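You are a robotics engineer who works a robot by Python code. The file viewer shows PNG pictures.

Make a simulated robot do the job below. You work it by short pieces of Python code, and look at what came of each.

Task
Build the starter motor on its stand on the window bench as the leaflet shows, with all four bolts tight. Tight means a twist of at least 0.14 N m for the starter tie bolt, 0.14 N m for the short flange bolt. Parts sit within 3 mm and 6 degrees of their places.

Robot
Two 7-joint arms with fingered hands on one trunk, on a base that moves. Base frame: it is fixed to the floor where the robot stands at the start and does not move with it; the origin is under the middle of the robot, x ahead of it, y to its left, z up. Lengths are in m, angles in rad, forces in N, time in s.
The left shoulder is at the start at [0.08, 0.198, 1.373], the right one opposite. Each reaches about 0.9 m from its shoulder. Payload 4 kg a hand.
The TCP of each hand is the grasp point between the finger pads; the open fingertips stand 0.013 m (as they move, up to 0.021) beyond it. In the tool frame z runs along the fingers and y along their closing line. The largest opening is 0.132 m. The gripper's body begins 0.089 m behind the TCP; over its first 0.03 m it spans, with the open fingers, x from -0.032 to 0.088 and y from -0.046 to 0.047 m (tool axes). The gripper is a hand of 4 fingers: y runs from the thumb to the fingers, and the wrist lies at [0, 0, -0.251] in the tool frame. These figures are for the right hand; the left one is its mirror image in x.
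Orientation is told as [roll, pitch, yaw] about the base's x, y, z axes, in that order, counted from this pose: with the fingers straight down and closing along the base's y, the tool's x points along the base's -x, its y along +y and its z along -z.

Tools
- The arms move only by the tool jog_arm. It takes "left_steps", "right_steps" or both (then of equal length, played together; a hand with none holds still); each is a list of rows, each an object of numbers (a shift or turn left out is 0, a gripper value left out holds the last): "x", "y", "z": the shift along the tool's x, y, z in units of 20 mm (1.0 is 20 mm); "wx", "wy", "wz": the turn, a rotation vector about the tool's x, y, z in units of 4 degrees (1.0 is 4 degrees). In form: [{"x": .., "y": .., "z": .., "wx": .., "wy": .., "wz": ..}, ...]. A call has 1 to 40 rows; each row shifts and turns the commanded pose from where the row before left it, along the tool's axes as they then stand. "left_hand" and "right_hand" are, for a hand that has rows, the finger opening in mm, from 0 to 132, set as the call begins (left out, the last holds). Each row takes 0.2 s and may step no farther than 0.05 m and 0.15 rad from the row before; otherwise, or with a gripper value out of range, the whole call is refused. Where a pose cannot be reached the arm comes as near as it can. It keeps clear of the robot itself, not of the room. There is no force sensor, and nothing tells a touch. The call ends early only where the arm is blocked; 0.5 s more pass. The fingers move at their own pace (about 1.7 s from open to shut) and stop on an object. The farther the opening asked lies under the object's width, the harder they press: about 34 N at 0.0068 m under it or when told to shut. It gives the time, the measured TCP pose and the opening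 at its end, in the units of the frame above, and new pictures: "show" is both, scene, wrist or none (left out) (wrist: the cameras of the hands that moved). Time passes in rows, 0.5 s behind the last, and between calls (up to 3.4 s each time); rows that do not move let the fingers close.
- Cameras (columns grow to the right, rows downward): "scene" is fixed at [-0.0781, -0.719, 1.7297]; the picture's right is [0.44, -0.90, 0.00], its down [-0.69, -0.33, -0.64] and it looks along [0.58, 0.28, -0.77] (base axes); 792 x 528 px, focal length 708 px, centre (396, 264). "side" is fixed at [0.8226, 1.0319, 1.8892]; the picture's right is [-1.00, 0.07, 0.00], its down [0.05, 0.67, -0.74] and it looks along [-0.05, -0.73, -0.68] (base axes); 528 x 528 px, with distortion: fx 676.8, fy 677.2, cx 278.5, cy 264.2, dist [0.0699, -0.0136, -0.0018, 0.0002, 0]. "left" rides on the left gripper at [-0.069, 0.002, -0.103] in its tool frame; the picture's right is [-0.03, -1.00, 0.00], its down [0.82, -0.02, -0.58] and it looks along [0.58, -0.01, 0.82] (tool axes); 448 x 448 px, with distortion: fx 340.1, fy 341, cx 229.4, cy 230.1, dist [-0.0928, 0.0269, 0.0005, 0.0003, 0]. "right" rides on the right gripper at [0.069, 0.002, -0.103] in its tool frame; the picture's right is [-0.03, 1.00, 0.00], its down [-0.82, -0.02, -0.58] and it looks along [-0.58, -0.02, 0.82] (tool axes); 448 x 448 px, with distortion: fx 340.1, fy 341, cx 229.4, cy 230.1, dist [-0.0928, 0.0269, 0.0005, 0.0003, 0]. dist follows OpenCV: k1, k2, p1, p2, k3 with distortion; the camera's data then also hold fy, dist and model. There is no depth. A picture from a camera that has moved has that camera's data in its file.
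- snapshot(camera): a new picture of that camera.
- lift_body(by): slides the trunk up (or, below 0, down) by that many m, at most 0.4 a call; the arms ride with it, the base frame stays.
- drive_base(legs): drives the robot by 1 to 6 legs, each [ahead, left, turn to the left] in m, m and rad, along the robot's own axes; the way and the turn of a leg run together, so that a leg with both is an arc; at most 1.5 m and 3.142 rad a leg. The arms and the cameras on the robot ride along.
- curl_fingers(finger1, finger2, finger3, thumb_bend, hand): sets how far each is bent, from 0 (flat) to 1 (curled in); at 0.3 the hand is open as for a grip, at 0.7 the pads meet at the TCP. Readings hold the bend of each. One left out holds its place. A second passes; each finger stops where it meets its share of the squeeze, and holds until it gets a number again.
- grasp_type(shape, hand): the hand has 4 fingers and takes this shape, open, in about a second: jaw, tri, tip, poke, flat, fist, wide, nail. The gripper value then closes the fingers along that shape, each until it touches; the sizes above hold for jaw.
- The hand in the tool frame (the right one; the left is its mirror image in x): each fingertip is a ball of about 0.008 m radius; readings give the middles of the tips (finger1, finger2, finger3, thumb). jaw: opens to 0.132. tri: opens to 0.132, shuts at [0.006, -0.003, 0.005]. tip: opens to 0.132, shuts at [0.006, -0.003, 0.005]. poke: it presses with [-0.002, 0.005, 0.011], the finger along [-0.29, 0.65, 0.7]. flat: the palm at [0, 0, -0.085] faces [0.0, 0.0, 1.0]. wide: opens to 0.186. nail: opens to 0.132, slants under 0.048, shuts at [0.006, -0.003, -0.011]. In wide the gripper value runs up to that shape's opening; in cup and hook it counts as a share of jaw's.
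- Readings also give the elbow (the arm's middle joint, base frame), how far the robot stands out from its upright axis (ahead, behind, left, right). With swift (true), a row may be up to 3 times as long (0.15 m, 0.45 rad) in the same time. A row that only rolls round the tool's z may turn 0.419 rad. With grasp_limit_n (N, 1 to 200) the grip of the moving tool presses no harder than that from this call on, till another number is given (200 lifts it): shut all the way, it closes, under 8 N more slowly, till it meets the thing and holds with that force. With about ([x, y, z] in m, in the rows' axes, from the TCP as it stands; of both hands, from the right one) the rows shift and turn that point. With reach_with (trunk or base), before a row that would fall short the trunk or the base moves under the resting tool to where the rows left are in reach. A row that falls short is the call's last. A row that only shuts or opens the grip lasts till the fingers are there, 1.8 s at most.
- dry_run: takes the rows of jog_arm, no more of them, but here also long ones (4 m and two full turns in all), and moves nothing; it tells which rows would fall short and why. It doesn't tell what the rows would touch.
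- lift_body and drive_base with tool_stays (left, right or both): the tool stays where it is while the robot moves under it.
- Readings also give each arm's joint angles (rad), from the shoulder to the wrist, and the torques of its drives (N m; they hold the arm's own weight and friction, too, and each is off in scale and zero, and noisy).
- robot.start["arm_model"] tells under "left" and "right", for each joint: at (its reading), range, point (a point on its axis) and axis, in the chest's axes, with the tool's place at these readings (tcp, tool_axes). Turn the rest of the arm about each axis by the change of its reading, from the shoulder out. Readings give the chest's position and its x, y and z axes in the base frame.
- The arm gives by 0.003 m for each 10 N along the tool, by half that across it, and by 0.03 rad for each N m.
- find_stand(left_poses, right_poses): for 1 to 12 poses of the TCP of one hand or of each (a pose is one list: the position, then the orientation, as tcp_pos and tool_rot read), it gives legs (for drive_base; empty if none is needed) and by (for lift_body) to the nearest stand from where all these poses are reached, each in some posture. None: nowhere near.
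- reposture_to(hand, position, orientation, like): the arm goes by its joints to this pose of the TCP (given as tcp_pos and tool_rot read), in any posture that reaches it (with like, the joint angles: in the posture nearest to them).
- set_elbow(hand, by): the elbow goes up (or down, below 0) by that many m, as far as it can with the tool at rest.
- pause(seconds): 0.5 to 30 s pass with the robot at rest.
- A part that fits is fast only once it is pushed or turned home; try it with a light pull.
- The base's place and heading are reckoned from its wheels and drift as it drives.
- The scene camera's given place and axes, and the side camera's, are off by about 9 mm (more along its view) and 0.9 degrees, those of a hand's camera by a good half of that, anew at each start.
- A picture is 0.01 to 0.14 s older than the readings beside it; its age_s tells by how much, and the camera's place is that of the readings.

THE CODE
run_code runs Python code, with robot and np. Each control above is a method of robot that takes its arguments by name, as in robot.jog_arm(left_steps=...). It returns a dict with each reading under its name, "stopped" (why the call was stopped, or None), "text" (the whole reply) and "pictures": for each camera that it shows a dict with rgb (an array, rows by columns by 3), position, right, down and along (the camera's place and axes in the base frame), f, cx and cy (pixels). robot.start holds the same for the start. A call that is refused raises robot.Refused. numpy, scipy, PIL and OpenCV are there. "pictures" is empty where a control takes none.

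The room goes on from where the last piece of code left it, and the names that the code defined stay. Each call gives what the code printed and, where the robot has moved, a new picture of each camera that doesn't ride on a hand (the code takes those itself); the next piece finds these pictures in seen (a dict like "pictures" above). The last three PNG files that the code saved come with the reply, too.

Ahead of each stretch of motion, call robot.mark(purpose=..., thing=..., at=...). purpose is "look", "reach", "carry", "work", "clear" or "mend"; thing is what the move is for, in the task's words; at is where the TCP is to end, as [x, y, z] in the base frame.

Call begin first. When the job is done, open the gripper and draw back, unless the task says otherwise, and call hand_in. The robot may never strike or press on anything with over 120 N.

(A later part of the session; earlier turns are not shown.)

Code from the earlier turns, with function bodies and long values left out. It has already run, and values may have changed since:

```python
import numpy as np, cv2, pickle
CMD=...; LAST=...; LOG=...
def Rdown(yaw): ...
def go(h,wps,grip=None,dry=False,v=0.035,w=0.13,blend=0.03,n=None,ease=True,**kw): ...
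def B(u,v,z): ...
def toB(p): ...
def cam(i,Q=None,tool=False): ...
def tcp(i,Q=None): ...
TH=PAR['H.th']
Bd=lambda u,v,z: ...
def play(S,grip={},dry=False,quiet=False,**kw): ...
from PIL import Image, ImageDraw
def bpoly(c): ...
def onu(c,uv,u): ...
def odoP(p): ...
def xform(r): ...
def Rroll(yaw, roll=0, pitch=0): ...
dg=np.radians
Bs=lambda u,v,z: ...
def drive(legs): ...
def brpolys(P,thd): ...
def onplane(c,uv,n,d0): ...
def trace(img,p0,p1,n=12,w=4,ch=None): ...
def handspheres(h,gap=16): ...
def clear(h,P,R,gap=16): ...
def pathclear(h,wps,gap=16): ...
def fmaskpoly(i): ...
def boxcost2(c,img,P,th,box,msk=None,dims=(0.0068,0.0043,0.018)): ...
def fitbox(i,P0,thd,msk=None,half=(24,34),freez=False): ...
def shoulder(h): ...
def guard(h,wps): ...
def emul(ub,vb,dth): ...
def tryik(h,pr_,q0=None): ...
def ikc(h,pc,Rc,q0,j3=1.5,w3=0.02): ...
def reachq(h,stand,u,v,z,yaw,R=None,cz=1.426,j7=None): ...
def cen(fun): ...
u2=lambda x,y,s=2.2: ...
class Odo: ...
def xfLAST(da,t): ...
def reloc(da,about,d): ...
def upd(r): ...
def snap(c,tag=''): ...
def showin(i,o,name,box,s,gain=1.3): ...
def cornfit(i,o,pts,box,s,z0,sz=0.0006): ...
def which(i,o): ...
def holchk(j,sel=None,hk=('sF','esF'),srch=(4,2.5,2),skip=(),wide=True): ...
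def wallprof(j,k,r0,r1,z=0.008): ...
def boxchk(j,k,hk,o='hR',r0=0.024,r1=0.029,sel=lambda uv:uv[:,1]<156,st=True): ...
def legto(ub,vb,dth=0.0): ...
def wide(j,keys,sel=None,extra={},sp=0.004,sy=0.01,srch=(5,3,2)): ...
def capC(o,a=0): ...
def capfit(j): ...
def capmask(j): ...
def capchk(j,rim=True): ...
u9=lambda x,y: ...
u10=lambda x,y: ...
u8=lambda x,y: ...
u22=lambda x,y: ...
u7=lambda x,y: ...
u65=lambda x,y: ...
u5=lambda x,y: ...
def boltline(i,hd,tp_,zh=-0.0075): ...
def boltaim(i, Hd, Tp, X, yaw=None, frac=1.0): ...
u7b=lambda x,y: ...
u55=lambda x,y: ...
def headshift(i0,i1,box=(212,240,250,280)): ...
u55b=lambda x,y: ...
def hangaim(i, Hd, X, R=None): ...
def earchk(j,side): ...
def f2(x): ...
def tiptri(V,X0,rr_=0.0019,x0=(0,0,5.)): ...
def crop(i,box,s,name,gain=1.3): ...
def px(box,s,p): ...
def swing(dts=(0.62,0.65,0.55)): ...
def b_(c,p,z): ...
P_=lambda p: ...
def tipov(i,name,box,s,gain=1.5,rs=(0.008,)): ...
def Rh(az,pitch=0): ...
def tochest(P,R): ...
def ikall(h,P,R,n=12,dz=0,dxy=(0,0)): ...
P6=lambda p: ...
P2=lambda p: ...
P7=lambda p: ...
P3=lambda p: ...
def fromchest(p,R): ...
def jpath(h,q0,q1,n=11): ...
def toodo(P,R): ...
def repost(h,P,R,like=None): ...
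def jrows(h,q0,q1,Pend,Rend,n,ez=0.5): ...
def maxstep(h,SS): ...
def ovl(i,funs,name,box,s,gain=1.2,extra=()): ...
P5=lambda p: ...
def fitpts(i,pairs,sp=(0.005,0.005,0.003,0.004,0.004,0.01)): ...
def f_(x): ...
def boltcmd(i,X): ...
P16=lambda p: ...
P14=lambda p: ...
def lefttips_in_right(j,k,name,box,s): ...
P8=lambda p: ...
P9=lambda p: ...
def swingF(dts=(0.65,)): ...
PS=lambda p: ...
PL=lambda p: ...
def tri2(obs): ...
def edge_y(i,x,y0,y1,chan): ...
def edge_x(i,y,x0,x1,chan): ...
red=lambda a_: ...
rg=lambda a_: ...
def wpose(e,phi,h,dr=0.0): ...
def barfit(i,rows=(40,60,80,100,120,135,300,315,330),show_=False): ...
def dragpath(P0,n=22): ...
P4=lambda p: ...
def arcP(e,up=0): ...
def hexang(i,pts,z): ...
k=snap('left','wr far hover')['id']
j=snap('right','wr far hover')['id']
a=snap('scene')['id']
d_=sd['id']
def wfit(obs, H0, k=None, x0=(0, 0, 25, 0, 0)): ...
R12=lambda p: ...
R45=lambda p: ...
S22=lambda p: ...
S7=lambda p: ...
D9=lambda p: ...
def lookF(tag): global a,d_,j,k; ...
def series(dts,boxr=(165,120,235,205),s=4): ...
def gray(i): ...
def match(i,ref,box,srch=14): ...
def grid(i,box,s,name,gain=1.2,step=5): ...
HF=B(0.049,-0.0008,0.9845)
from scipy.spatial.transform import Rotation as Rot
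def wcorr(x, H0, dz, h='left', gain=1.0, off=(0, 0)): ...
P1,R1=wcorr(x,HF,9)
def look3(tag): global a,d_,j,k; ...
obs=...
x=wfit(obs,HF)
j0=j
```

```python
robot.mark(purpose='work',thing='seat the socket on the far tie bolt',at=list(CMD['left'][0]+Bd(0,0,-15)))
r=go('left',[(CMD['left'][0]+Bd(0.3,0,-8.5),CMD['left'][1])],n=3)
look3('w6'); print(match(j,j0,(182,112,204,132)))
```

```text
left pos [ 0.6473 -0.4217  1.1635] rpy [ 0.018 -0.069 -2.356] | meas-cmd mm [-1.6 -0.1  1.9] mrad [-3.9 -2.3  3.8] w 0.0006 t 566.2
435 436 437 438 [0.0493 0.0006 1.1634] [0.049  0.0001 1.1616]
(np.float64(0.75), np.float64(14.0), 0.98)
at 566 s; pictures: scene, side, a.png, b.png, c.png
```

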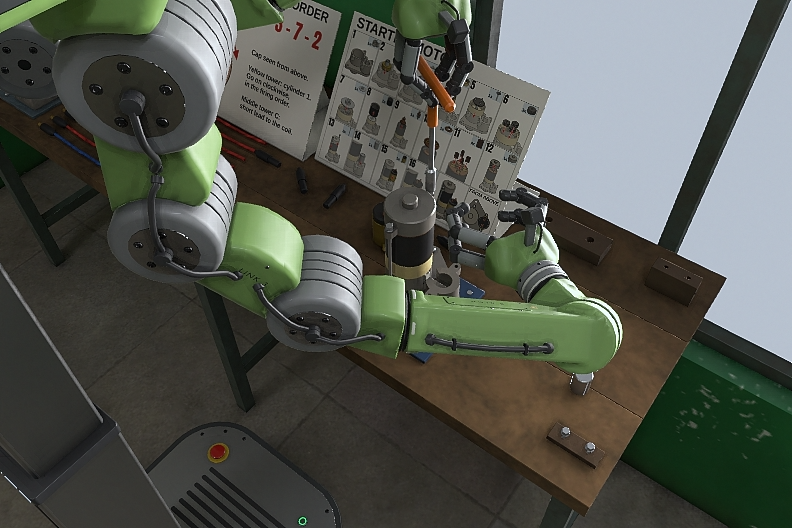

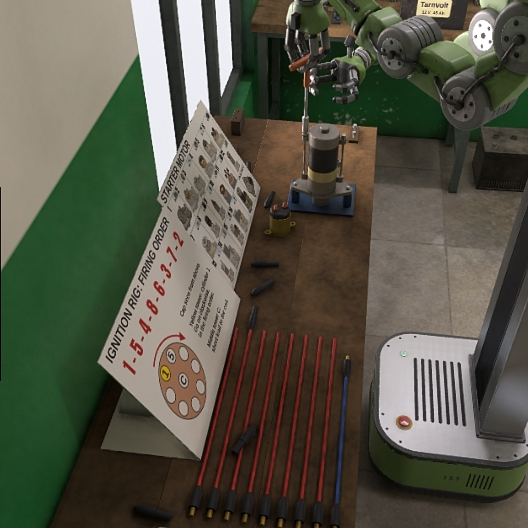

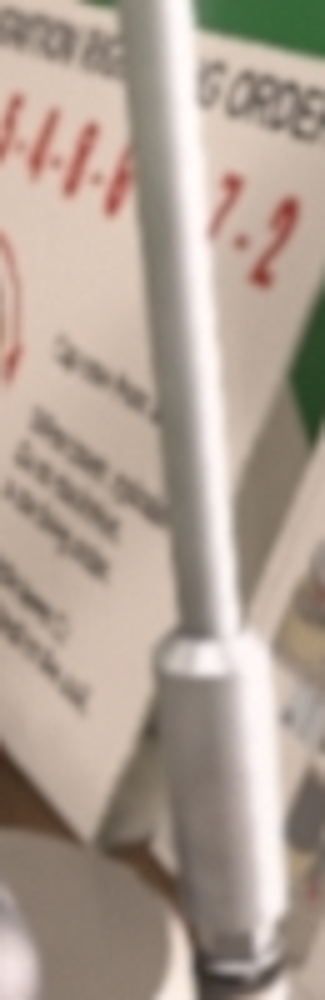

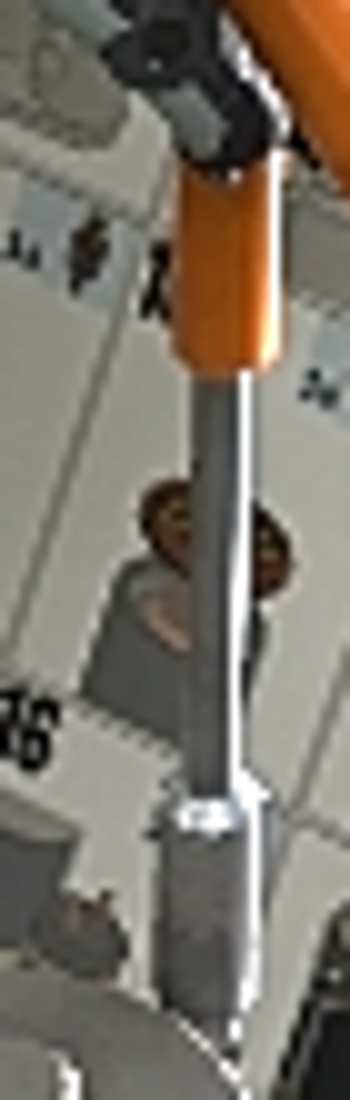

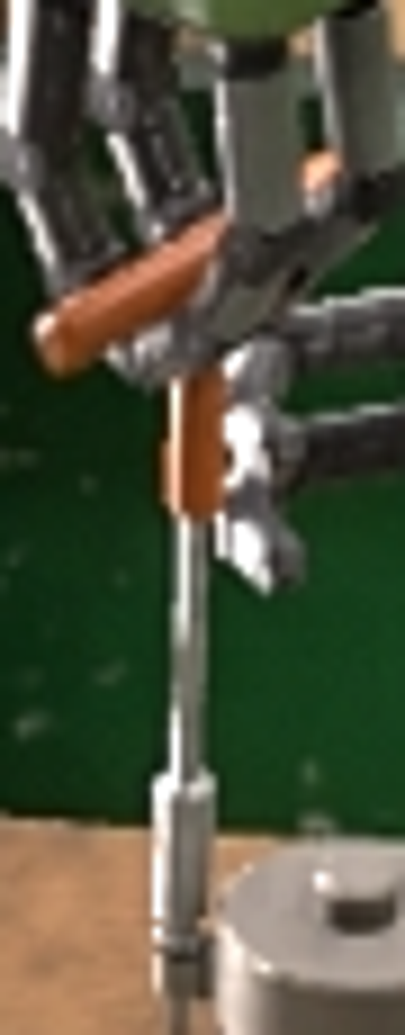

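```python
def pair(ids,box,s,name,gain=1.0):
    im=np.hstack([LOG[i]['rgb'][box[1]:box[3],box[0]:box[2]] for i in ids]); im=np.clip(im*float(gain),0,255).astype(np.uint8)
    Image.fromarray(im).resize((int(im.shape[1]*s),int(im.shape[0]*s)),Image.BICUBIC).save(name)
pair([430,j],(178,160,218,205),18,'a.png'); pair([431,a],(420,172,442,200),28,'b.png',1.4)
print(match(j,j0,(182,112,204,132),20))
```

```text
(np.float64(0.75), np.float64(14.5), 0.99)
at 566 s; pictures: a.png, b.png
```

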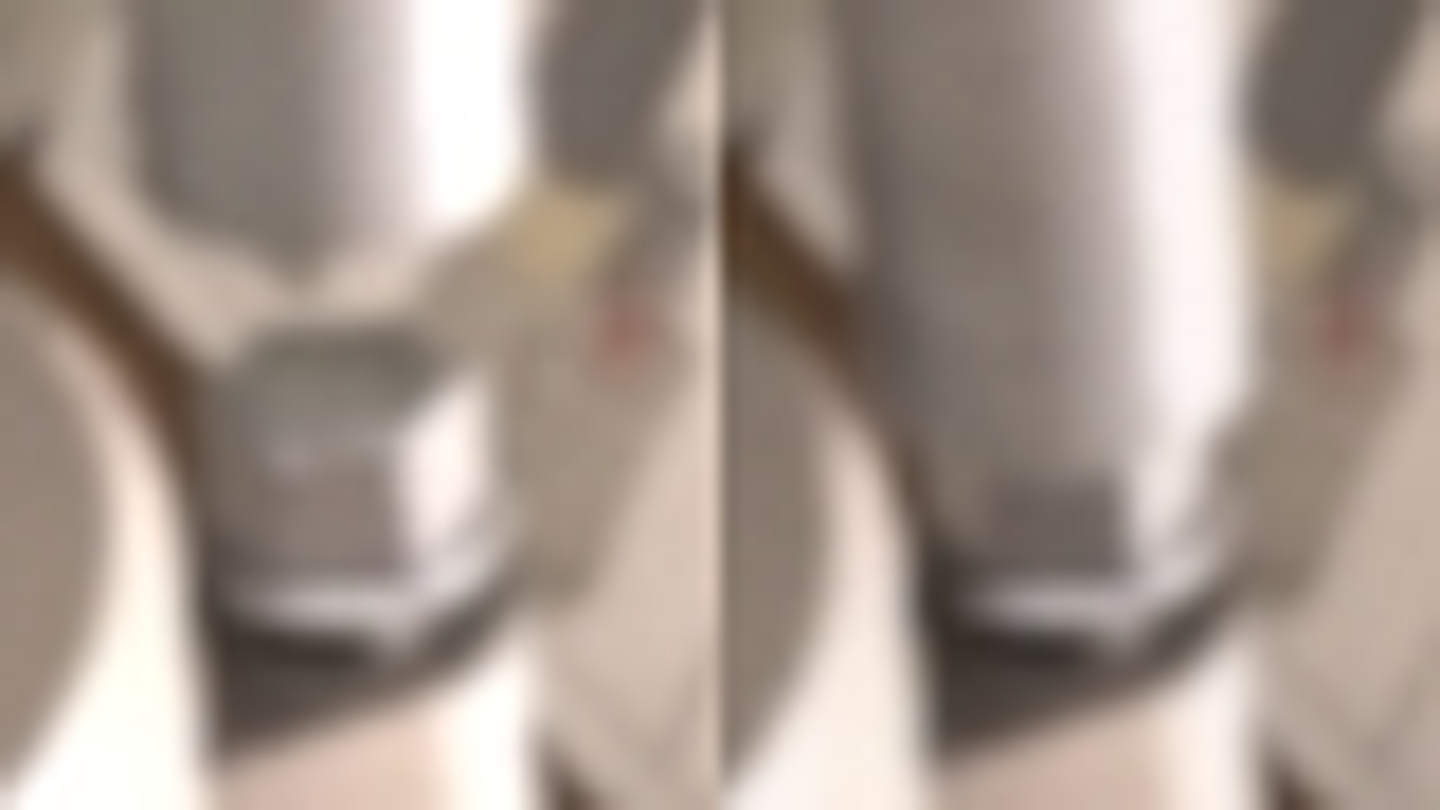

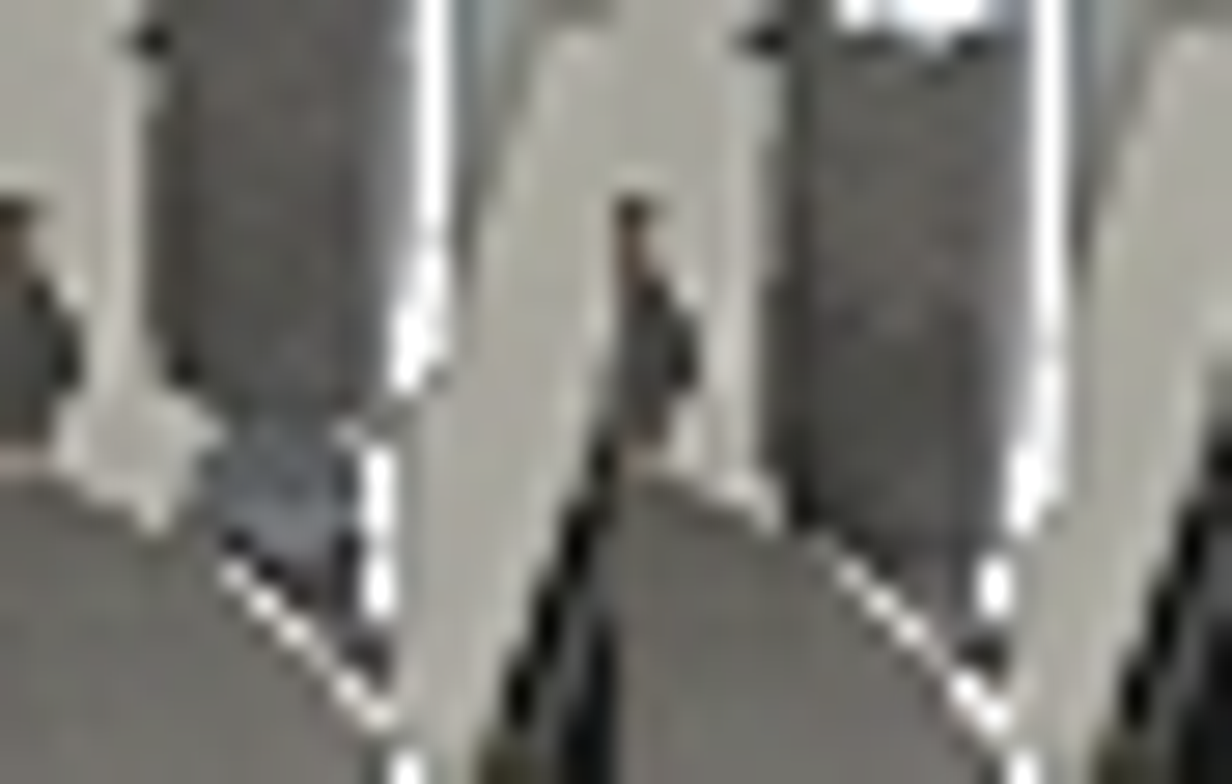

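```python
j1=j
r=go('left',[(CMD['left'][0]+Bd(0,0,-6),CMD['left'][1])],n=3)
look3('w7'); print(match(j,j1,(183,126,205,146),20))
pair([j1,j],(178,160,218,205),18,'a.png'); pair([437,a],(410,90,445,200),9,'b.png',1.4); pair([435,k],(0,0,448,448),2,'c.png')
```

```text
left pos [ 0.6476 -0.4218  1.1583] rpy [ 0.019 -0.066 -2.358] | meas-cmd mm [-1.3 -0.2  2.7] mrad [-2.5 -5.1  1.9] w 0.0007 t 567.1
439 440 441 442 [0.0491 0.0004 1.1582] [0.049  0.0001 1.1556]
(np.float64(0.5), np.float64(1.75), 0.99)
at 567 s; pictures: scene, side, a.png, b.png, c.png
```

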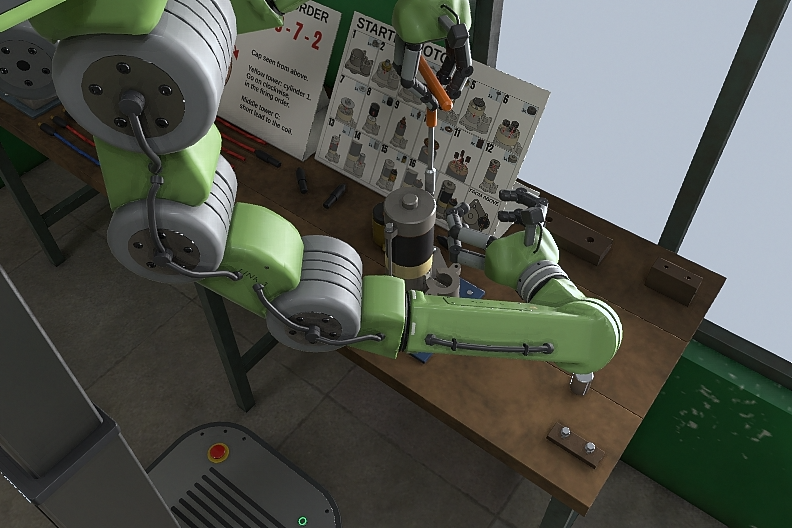

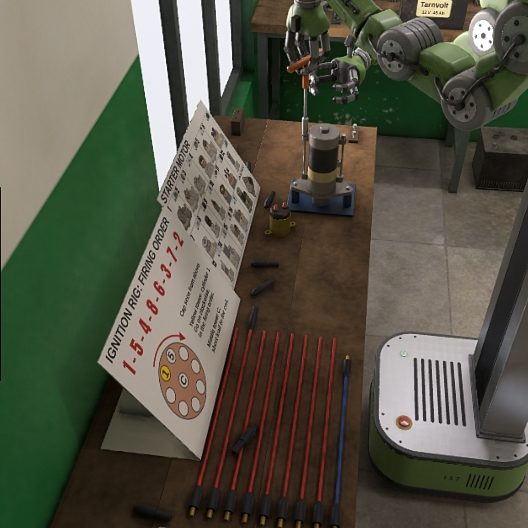

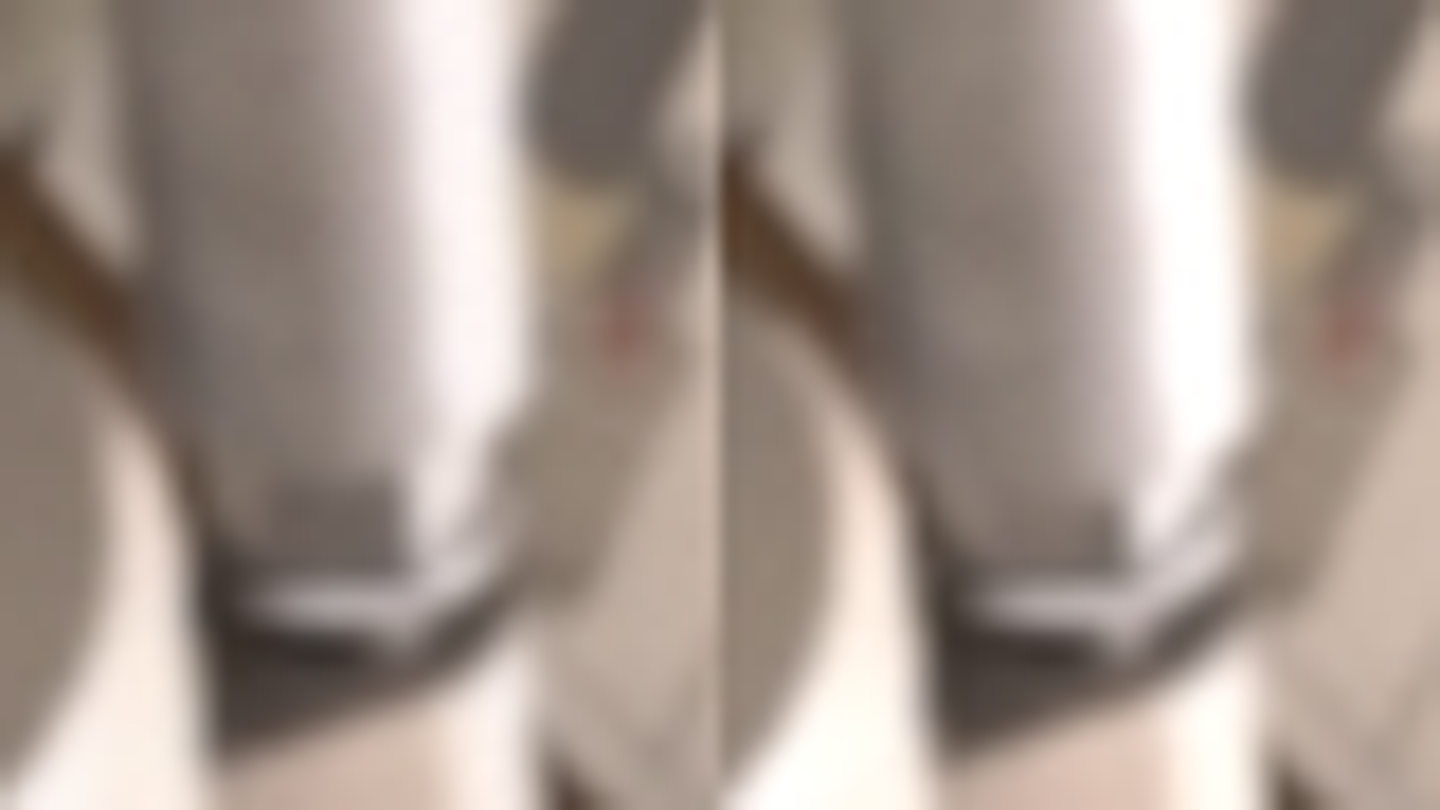

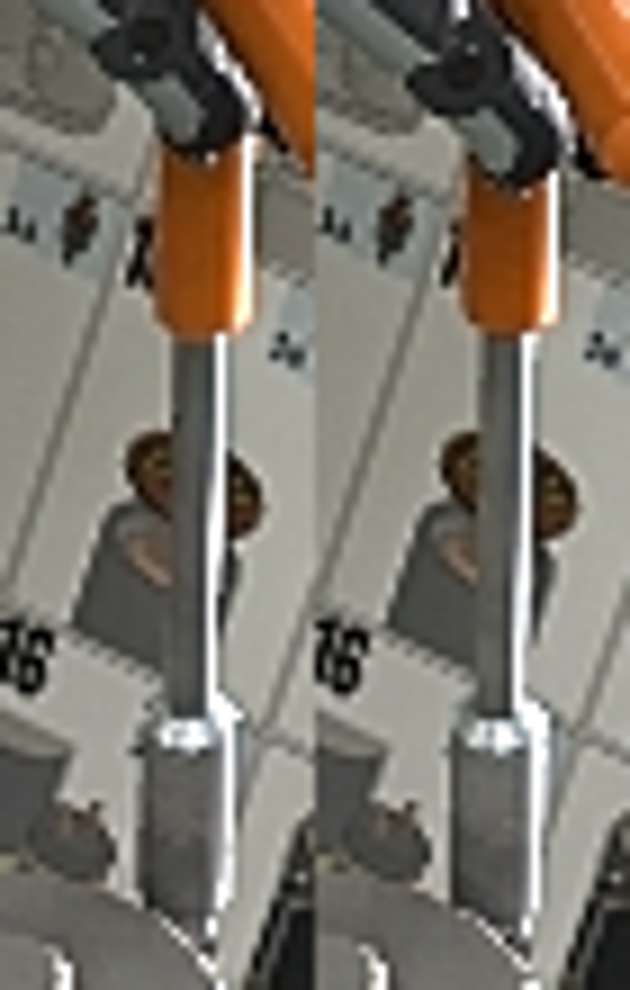

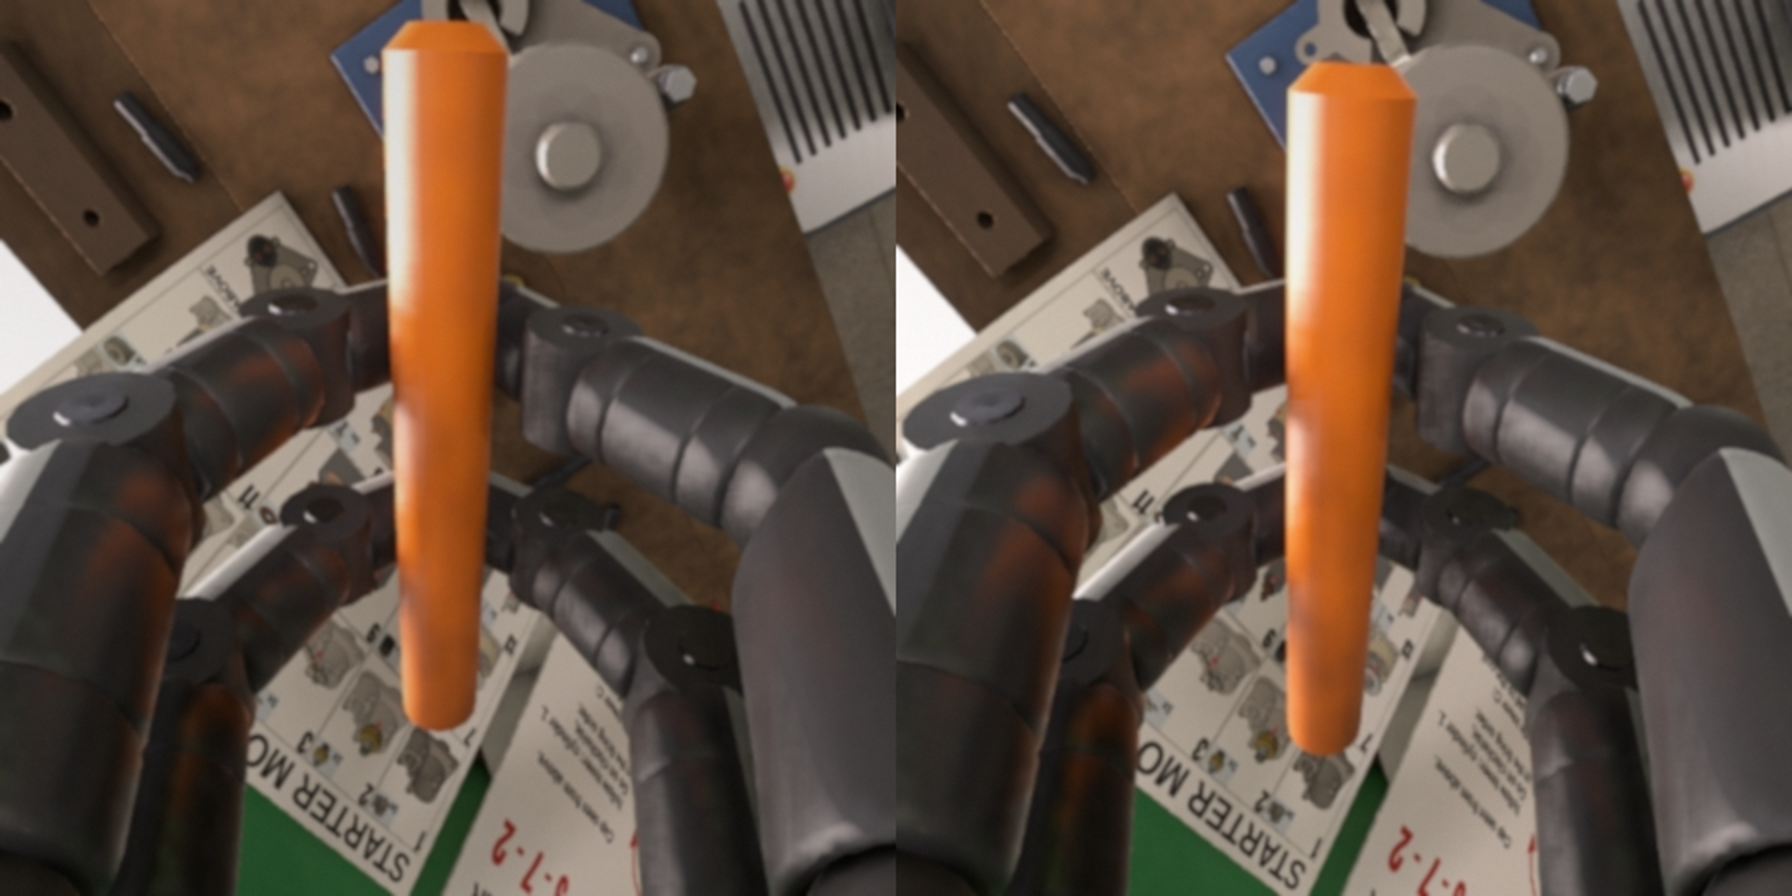

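```python
robot.mark(purpose='work',thing='turn the socket until it drops onto the far tie bolt',at=list(B(0.049,0.0,1.154)))
j2=j
yawL=236.5-40
r=go('left',[(B(0.049,0.0,1.154),Rdown(TH+dg(yawL)))],n=8)
look3('w8'); print(match(j,j2,(183,126,205,146),20))
pair([j2,j],(178,160,218,205),18,'a.png'); pair([441,a],(410,90,445,200),9,'b.png',1.4); pair([439,k],(0,0,448,448),2,'c.png')
print(LAST['left_joint torques'],LAST['left_joint angles'])
```

```text
left pos [ 0.648  -0.4214  1.1567] rpy [ 0.004  0.001 -3.06 ] | meas-cmd mm [-0.9  0.2  2.7] mrad [-3.9 -1.3 -3.4] w 0.0006 t 569.2
443 444 445 446 [ 0.0498 -0.0003  1.1573] [0.049 0.    1.154]
(np.float64(0.75), np.float64(0.25), 0.99)
[-1.18, 15.75, 13.71, 5.36, 0.01, 0.08, -0.06] [-0.761, 0.532, 1.107, 0.29, 2.171, 2.485, 1.648]
at 569 s; pictures: scene, side, a.png, b.png, c.png
```

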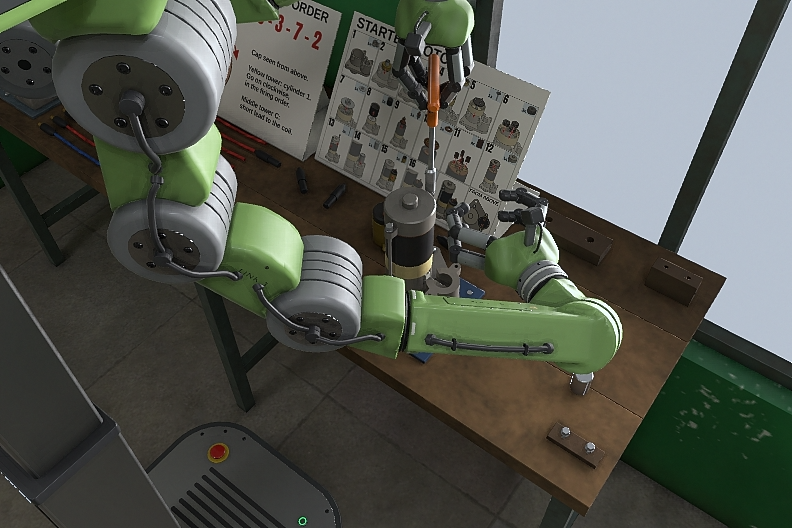

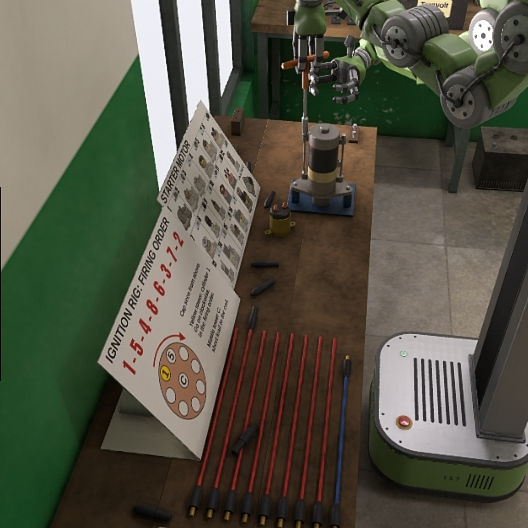

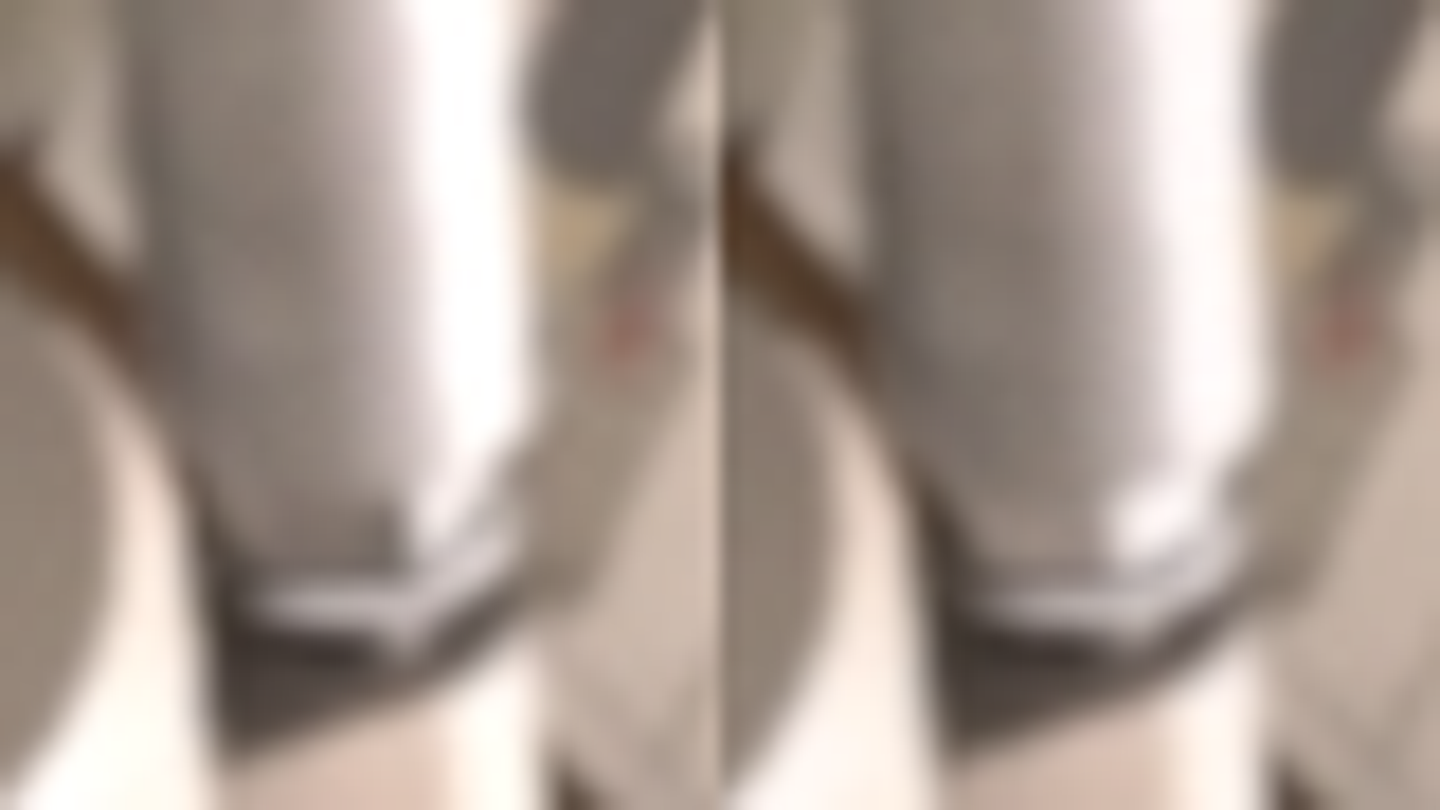

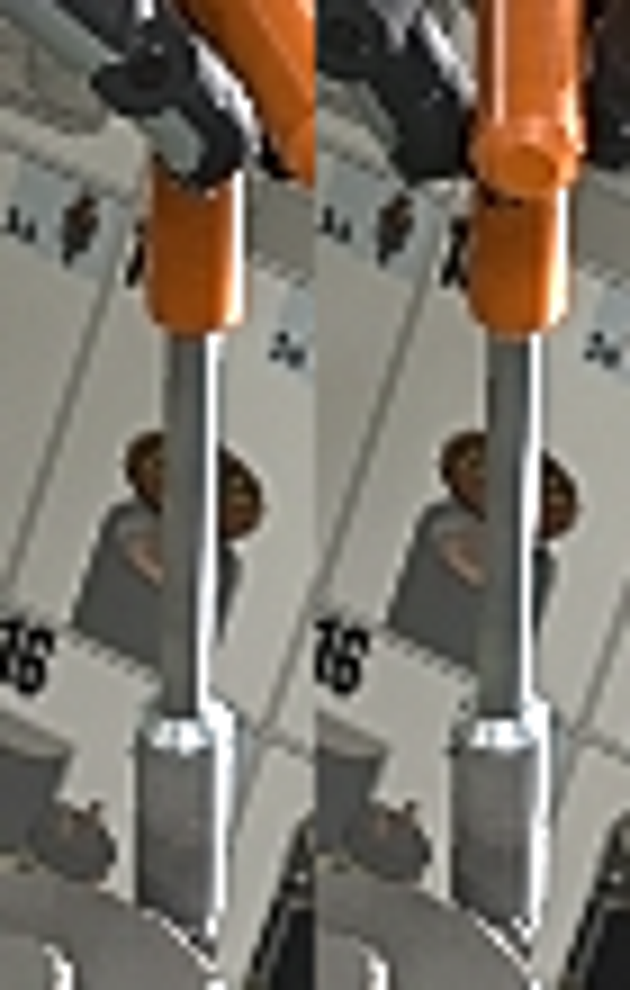

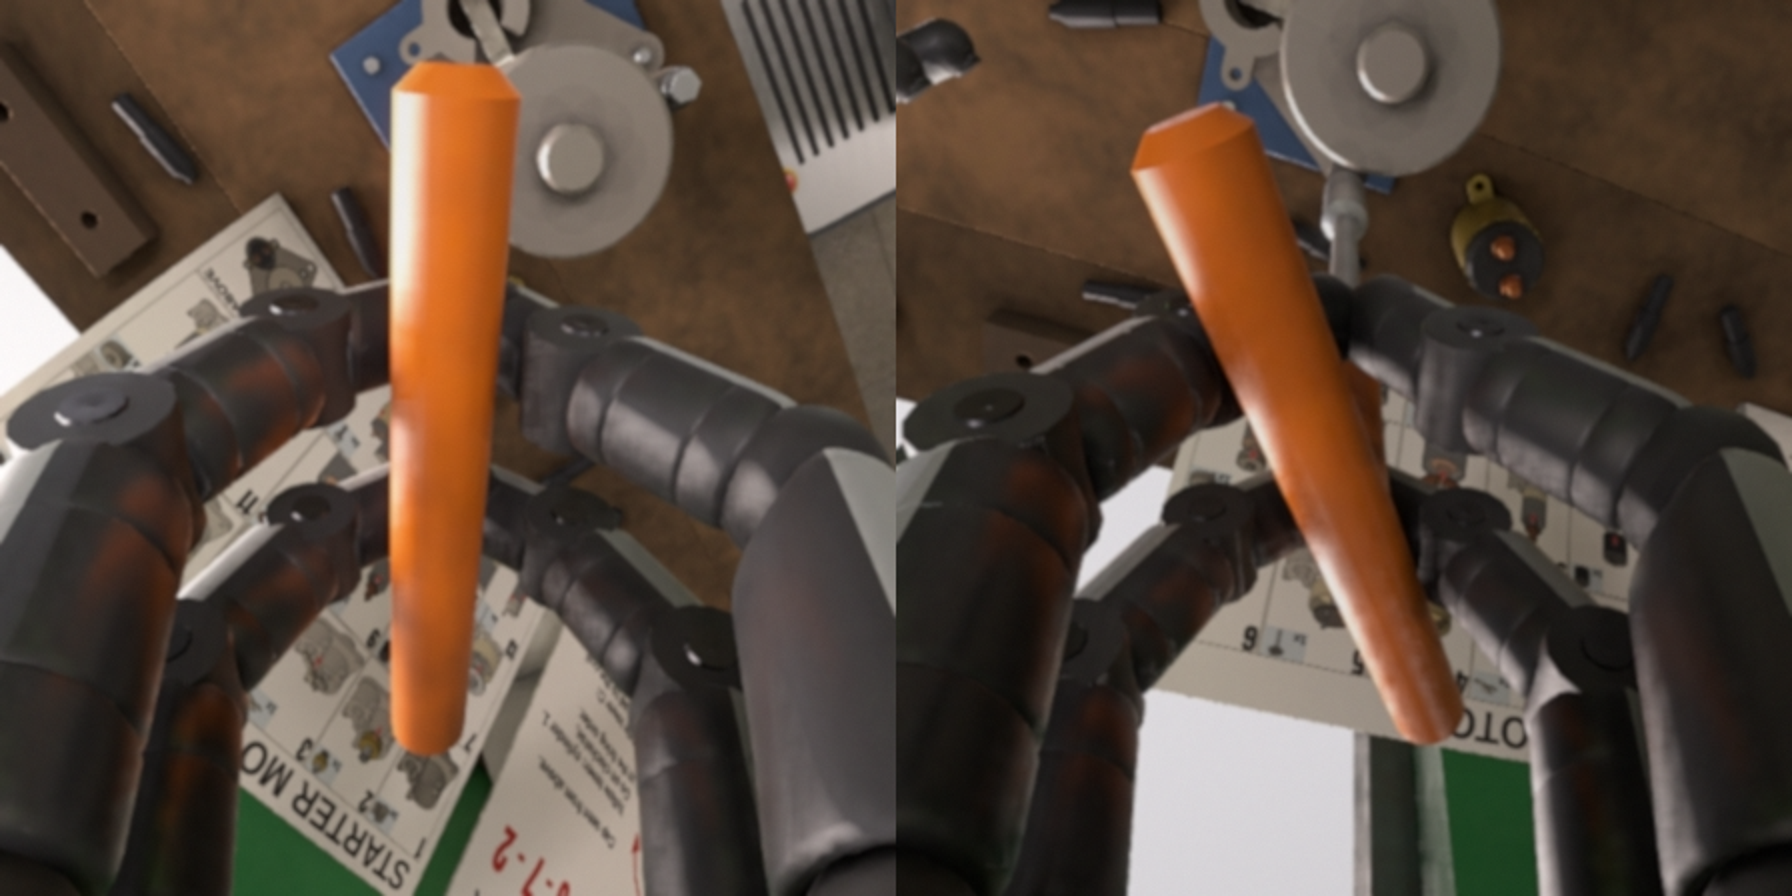

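```python
def turnL(dyaw,dz=0,n=None,du=0,dv=0,**kw):
    global yawL
    n=n or int(np.ceil(abs(dyaw)/(7.5 if (dz or du or dv) else 15)))
    P0=CMD['left'][0].copy(); y0=yawL; yawL+=dyaw
    S=[(P0+Bd(du,dv,dz)*(i+1)/n,Rdown(TH+dg(y0+dyaw*(i+1)/n))) for i in range(n)]
    return play({'left':S},**kw)
j3=j
r=turnL(-25,n=5)
look3('w9'); print(match(j,j2,(183,126,205,146),20))
pair([j3,j],(178,160,218,205),18,'a.png'); pair([445,a],(410,90,445,200),9,'b.png',1.4); pair([443,k],(0,0,448,448),2,'c.png')
print(LAST['left_joint torques'],LAST['left_joint angles'])
```

```text
left pos [ 0.648  -0.421   1.1564] rpy [0.004 0.002 2.787] | meas-cmd mm [-0.8  0.6  2.4] mrad [-4.4 -0.5 -3.2] w 0.0006 t 570.7
447 448 449 450 [0.0503 0.0003 1.1557] [0.049 0.    1.154]
(np.float64(-1.0), np.float64(7.25), 0.98)
[-0.56, 15.05, 13.44, 5.72, 0.0, 0.02, -0.06] [-0.761, 0.541, 1.15, 0.208, 2.213, 2.428, 1.251]
at 571 s; pictures: scene, side, a.png, b.png, c.png
```

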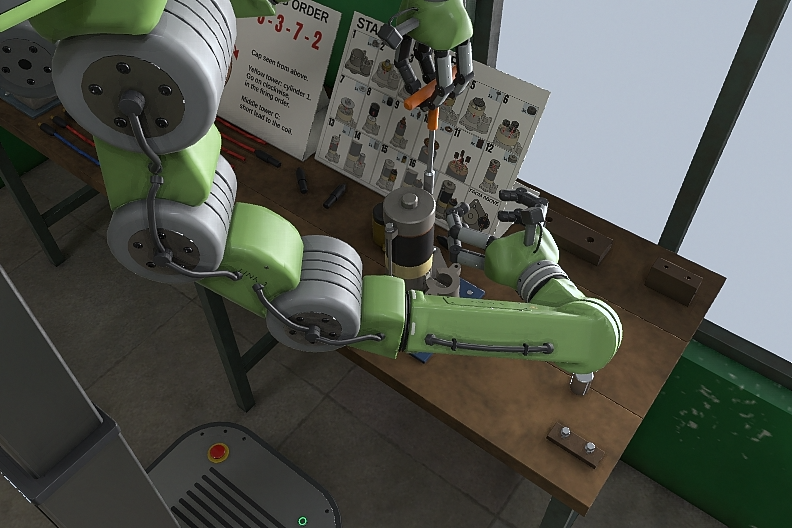

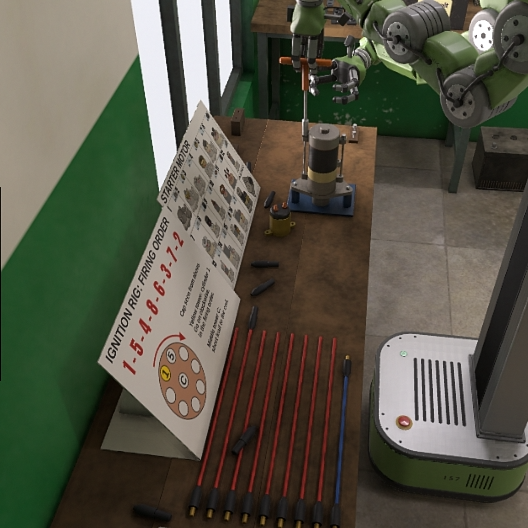

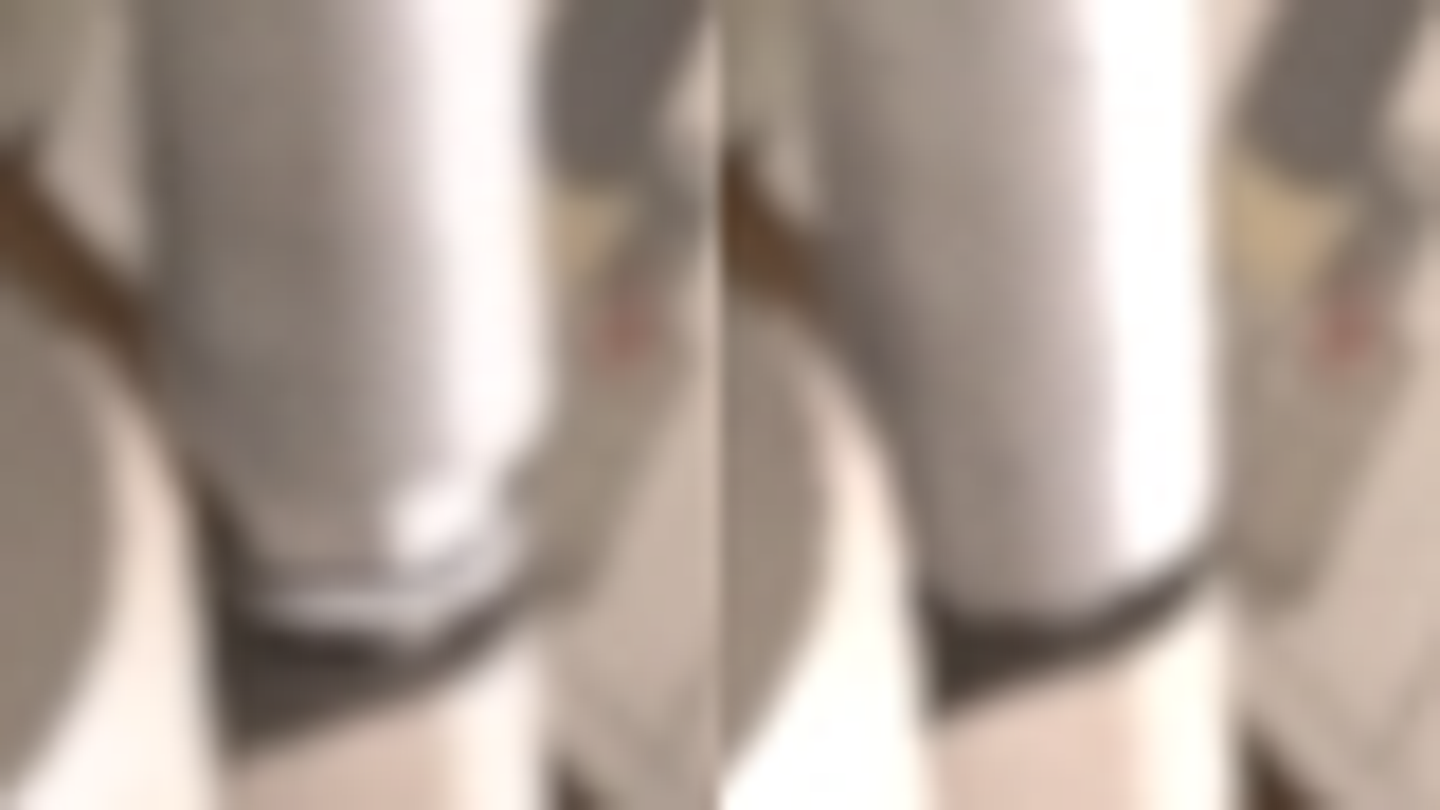

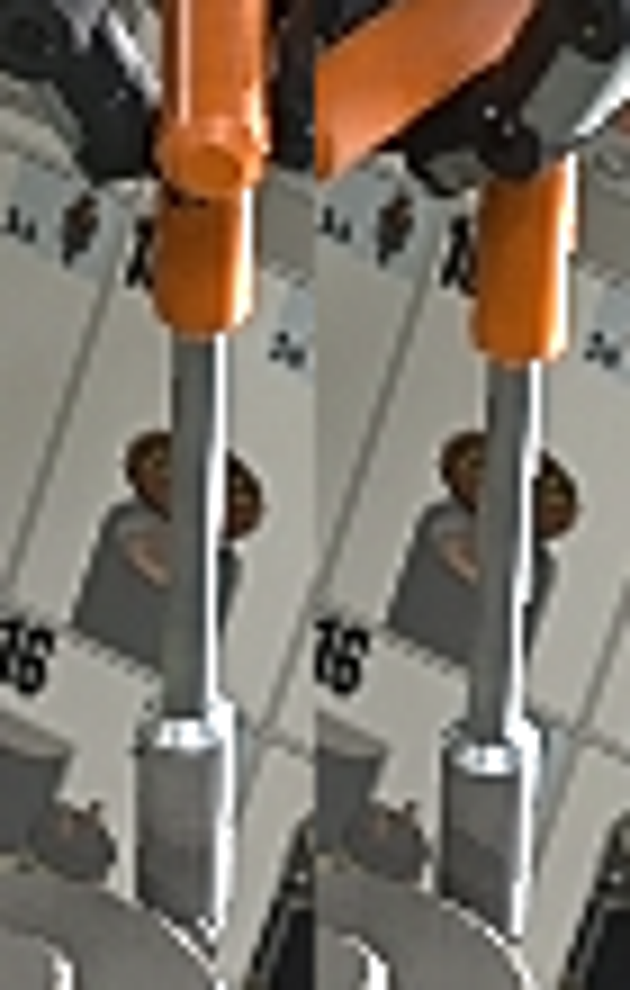

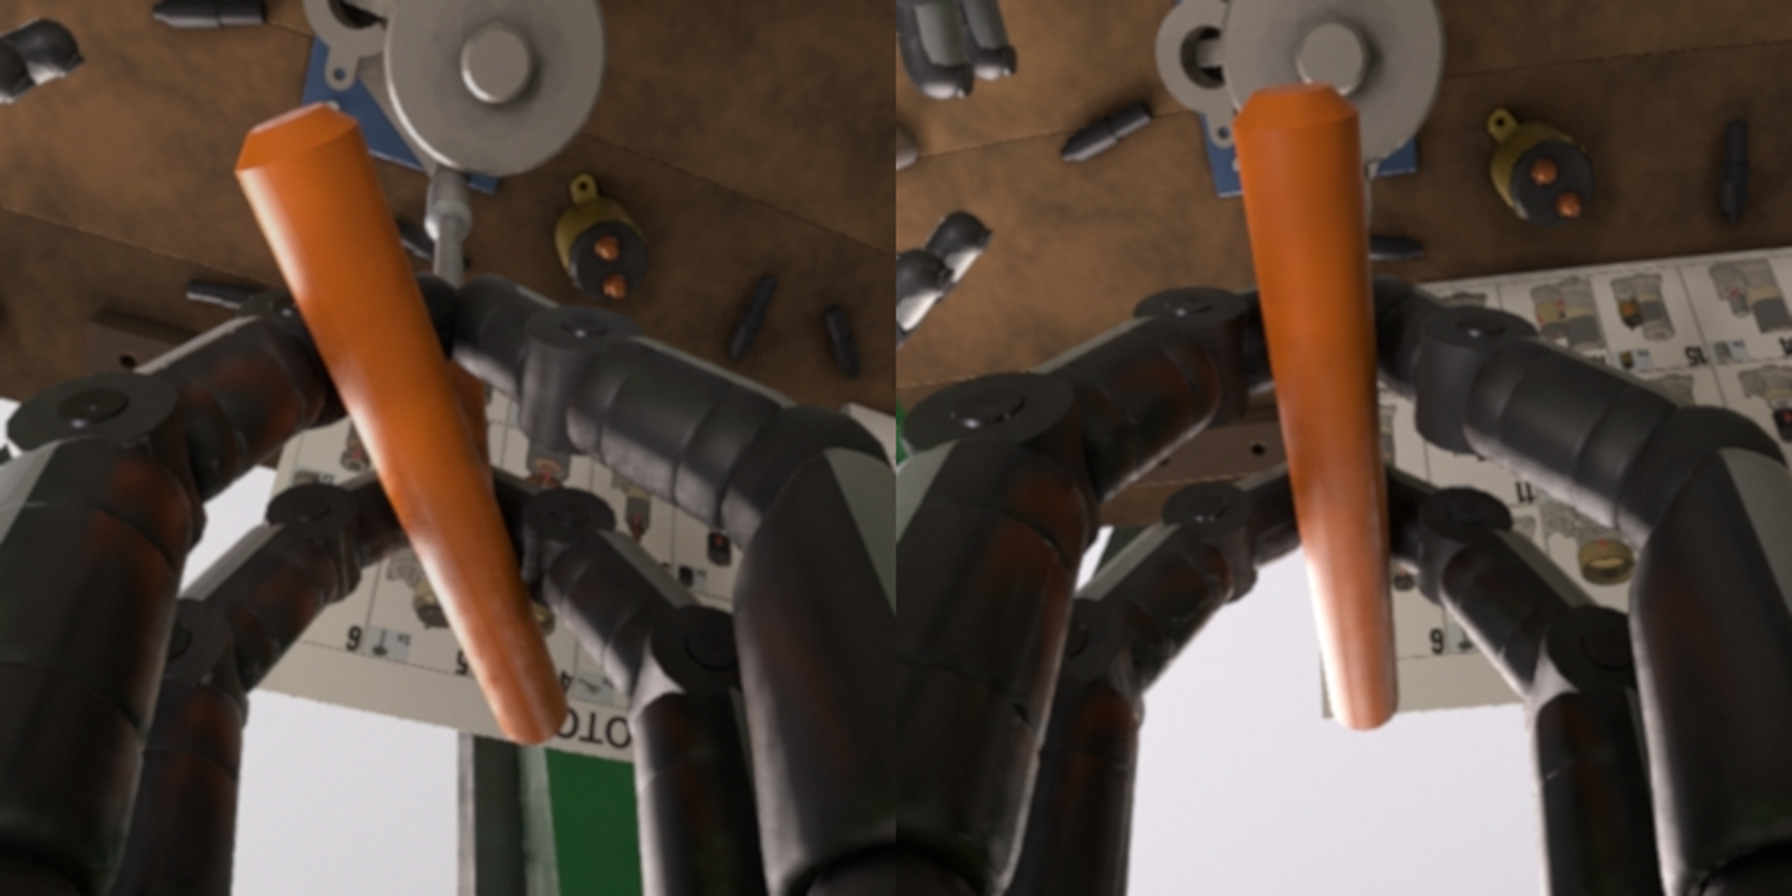

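```python
pair([j3,j],(60,150,250,440),4,'a.png')
d=np.abs(gray(j)/gray(j).mean()-gray(j3)/gray(j3).mean())[150:440,60:250]
Image.fromarray(np.clip(d*400,0,255).astype(np.uint8)).resize((760,1160),Image.BICUBIC).save('b.png')
pair([445,a],(375,175,445,300),8,'c.png',1.4)
for nm,box in [('ear',(188,196,210,212)),('cap left',(80,232,110,262)),('cap edge',(150,205,180,230)),('bolt low',(196,265,214,300)),('flange',(210,292,236,312)),('near ear',(62,238,84,262)),('ring',(130,315,170,345))]:
    print(nm,match(j,j3,box,6),match(j3,426,box,6),match(426,382,box,6))
```

```text
ear (np.float64(-1.25), np.float64(-2.25), 0.95) (np.float64(0.25), np.float64(0.0), 1.0) (np.float64(0.25), np.float64(0.0), 0.99)
cap left (np.float64(0.5), np.float64(-0.5), 0.97) (np.float64(0.25), np.float64(0.0), 1.0) (np.float64(0.0), np.float64(0.0), 1.0)
cap edge (np.float64(-1.0), np.float64(-0.5), 1.0) (np.float64(0.5), np.float64(0.0), 1.0) (np.float64(0.0), np.float64(0.0), 1.0)
bolt low (np.float64(-0.25), np.float64(0.25), 0.97) (np.float64(0.5), np.float64(0.0), 0.98) (np.float64(0.0), np.float64(0.25), 0.99)
flange (np.float64(0.25), np.float64(0.25), 1.0) (np.float64(0.0), np.float64(0.0), 1.0) (np.float64(0.0), np.float64(0.0), 1.0)
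near ear (np.float64(0.25), np.float64(0.25), 0.96) (np.float64(0.25), np.float64(0.0), 0.99) (np.float64(0.0), np.float64(0.0), 1.0)
ring (np.float64(-0.25), np.float64(0.25), 1.0) (np.float64(0.5), np.float64(0.0), 1.0) (np.float64(0.0), np.float64(0.0), 1.0)
at 571 s; pictures: a.png, b.png, c.png
```

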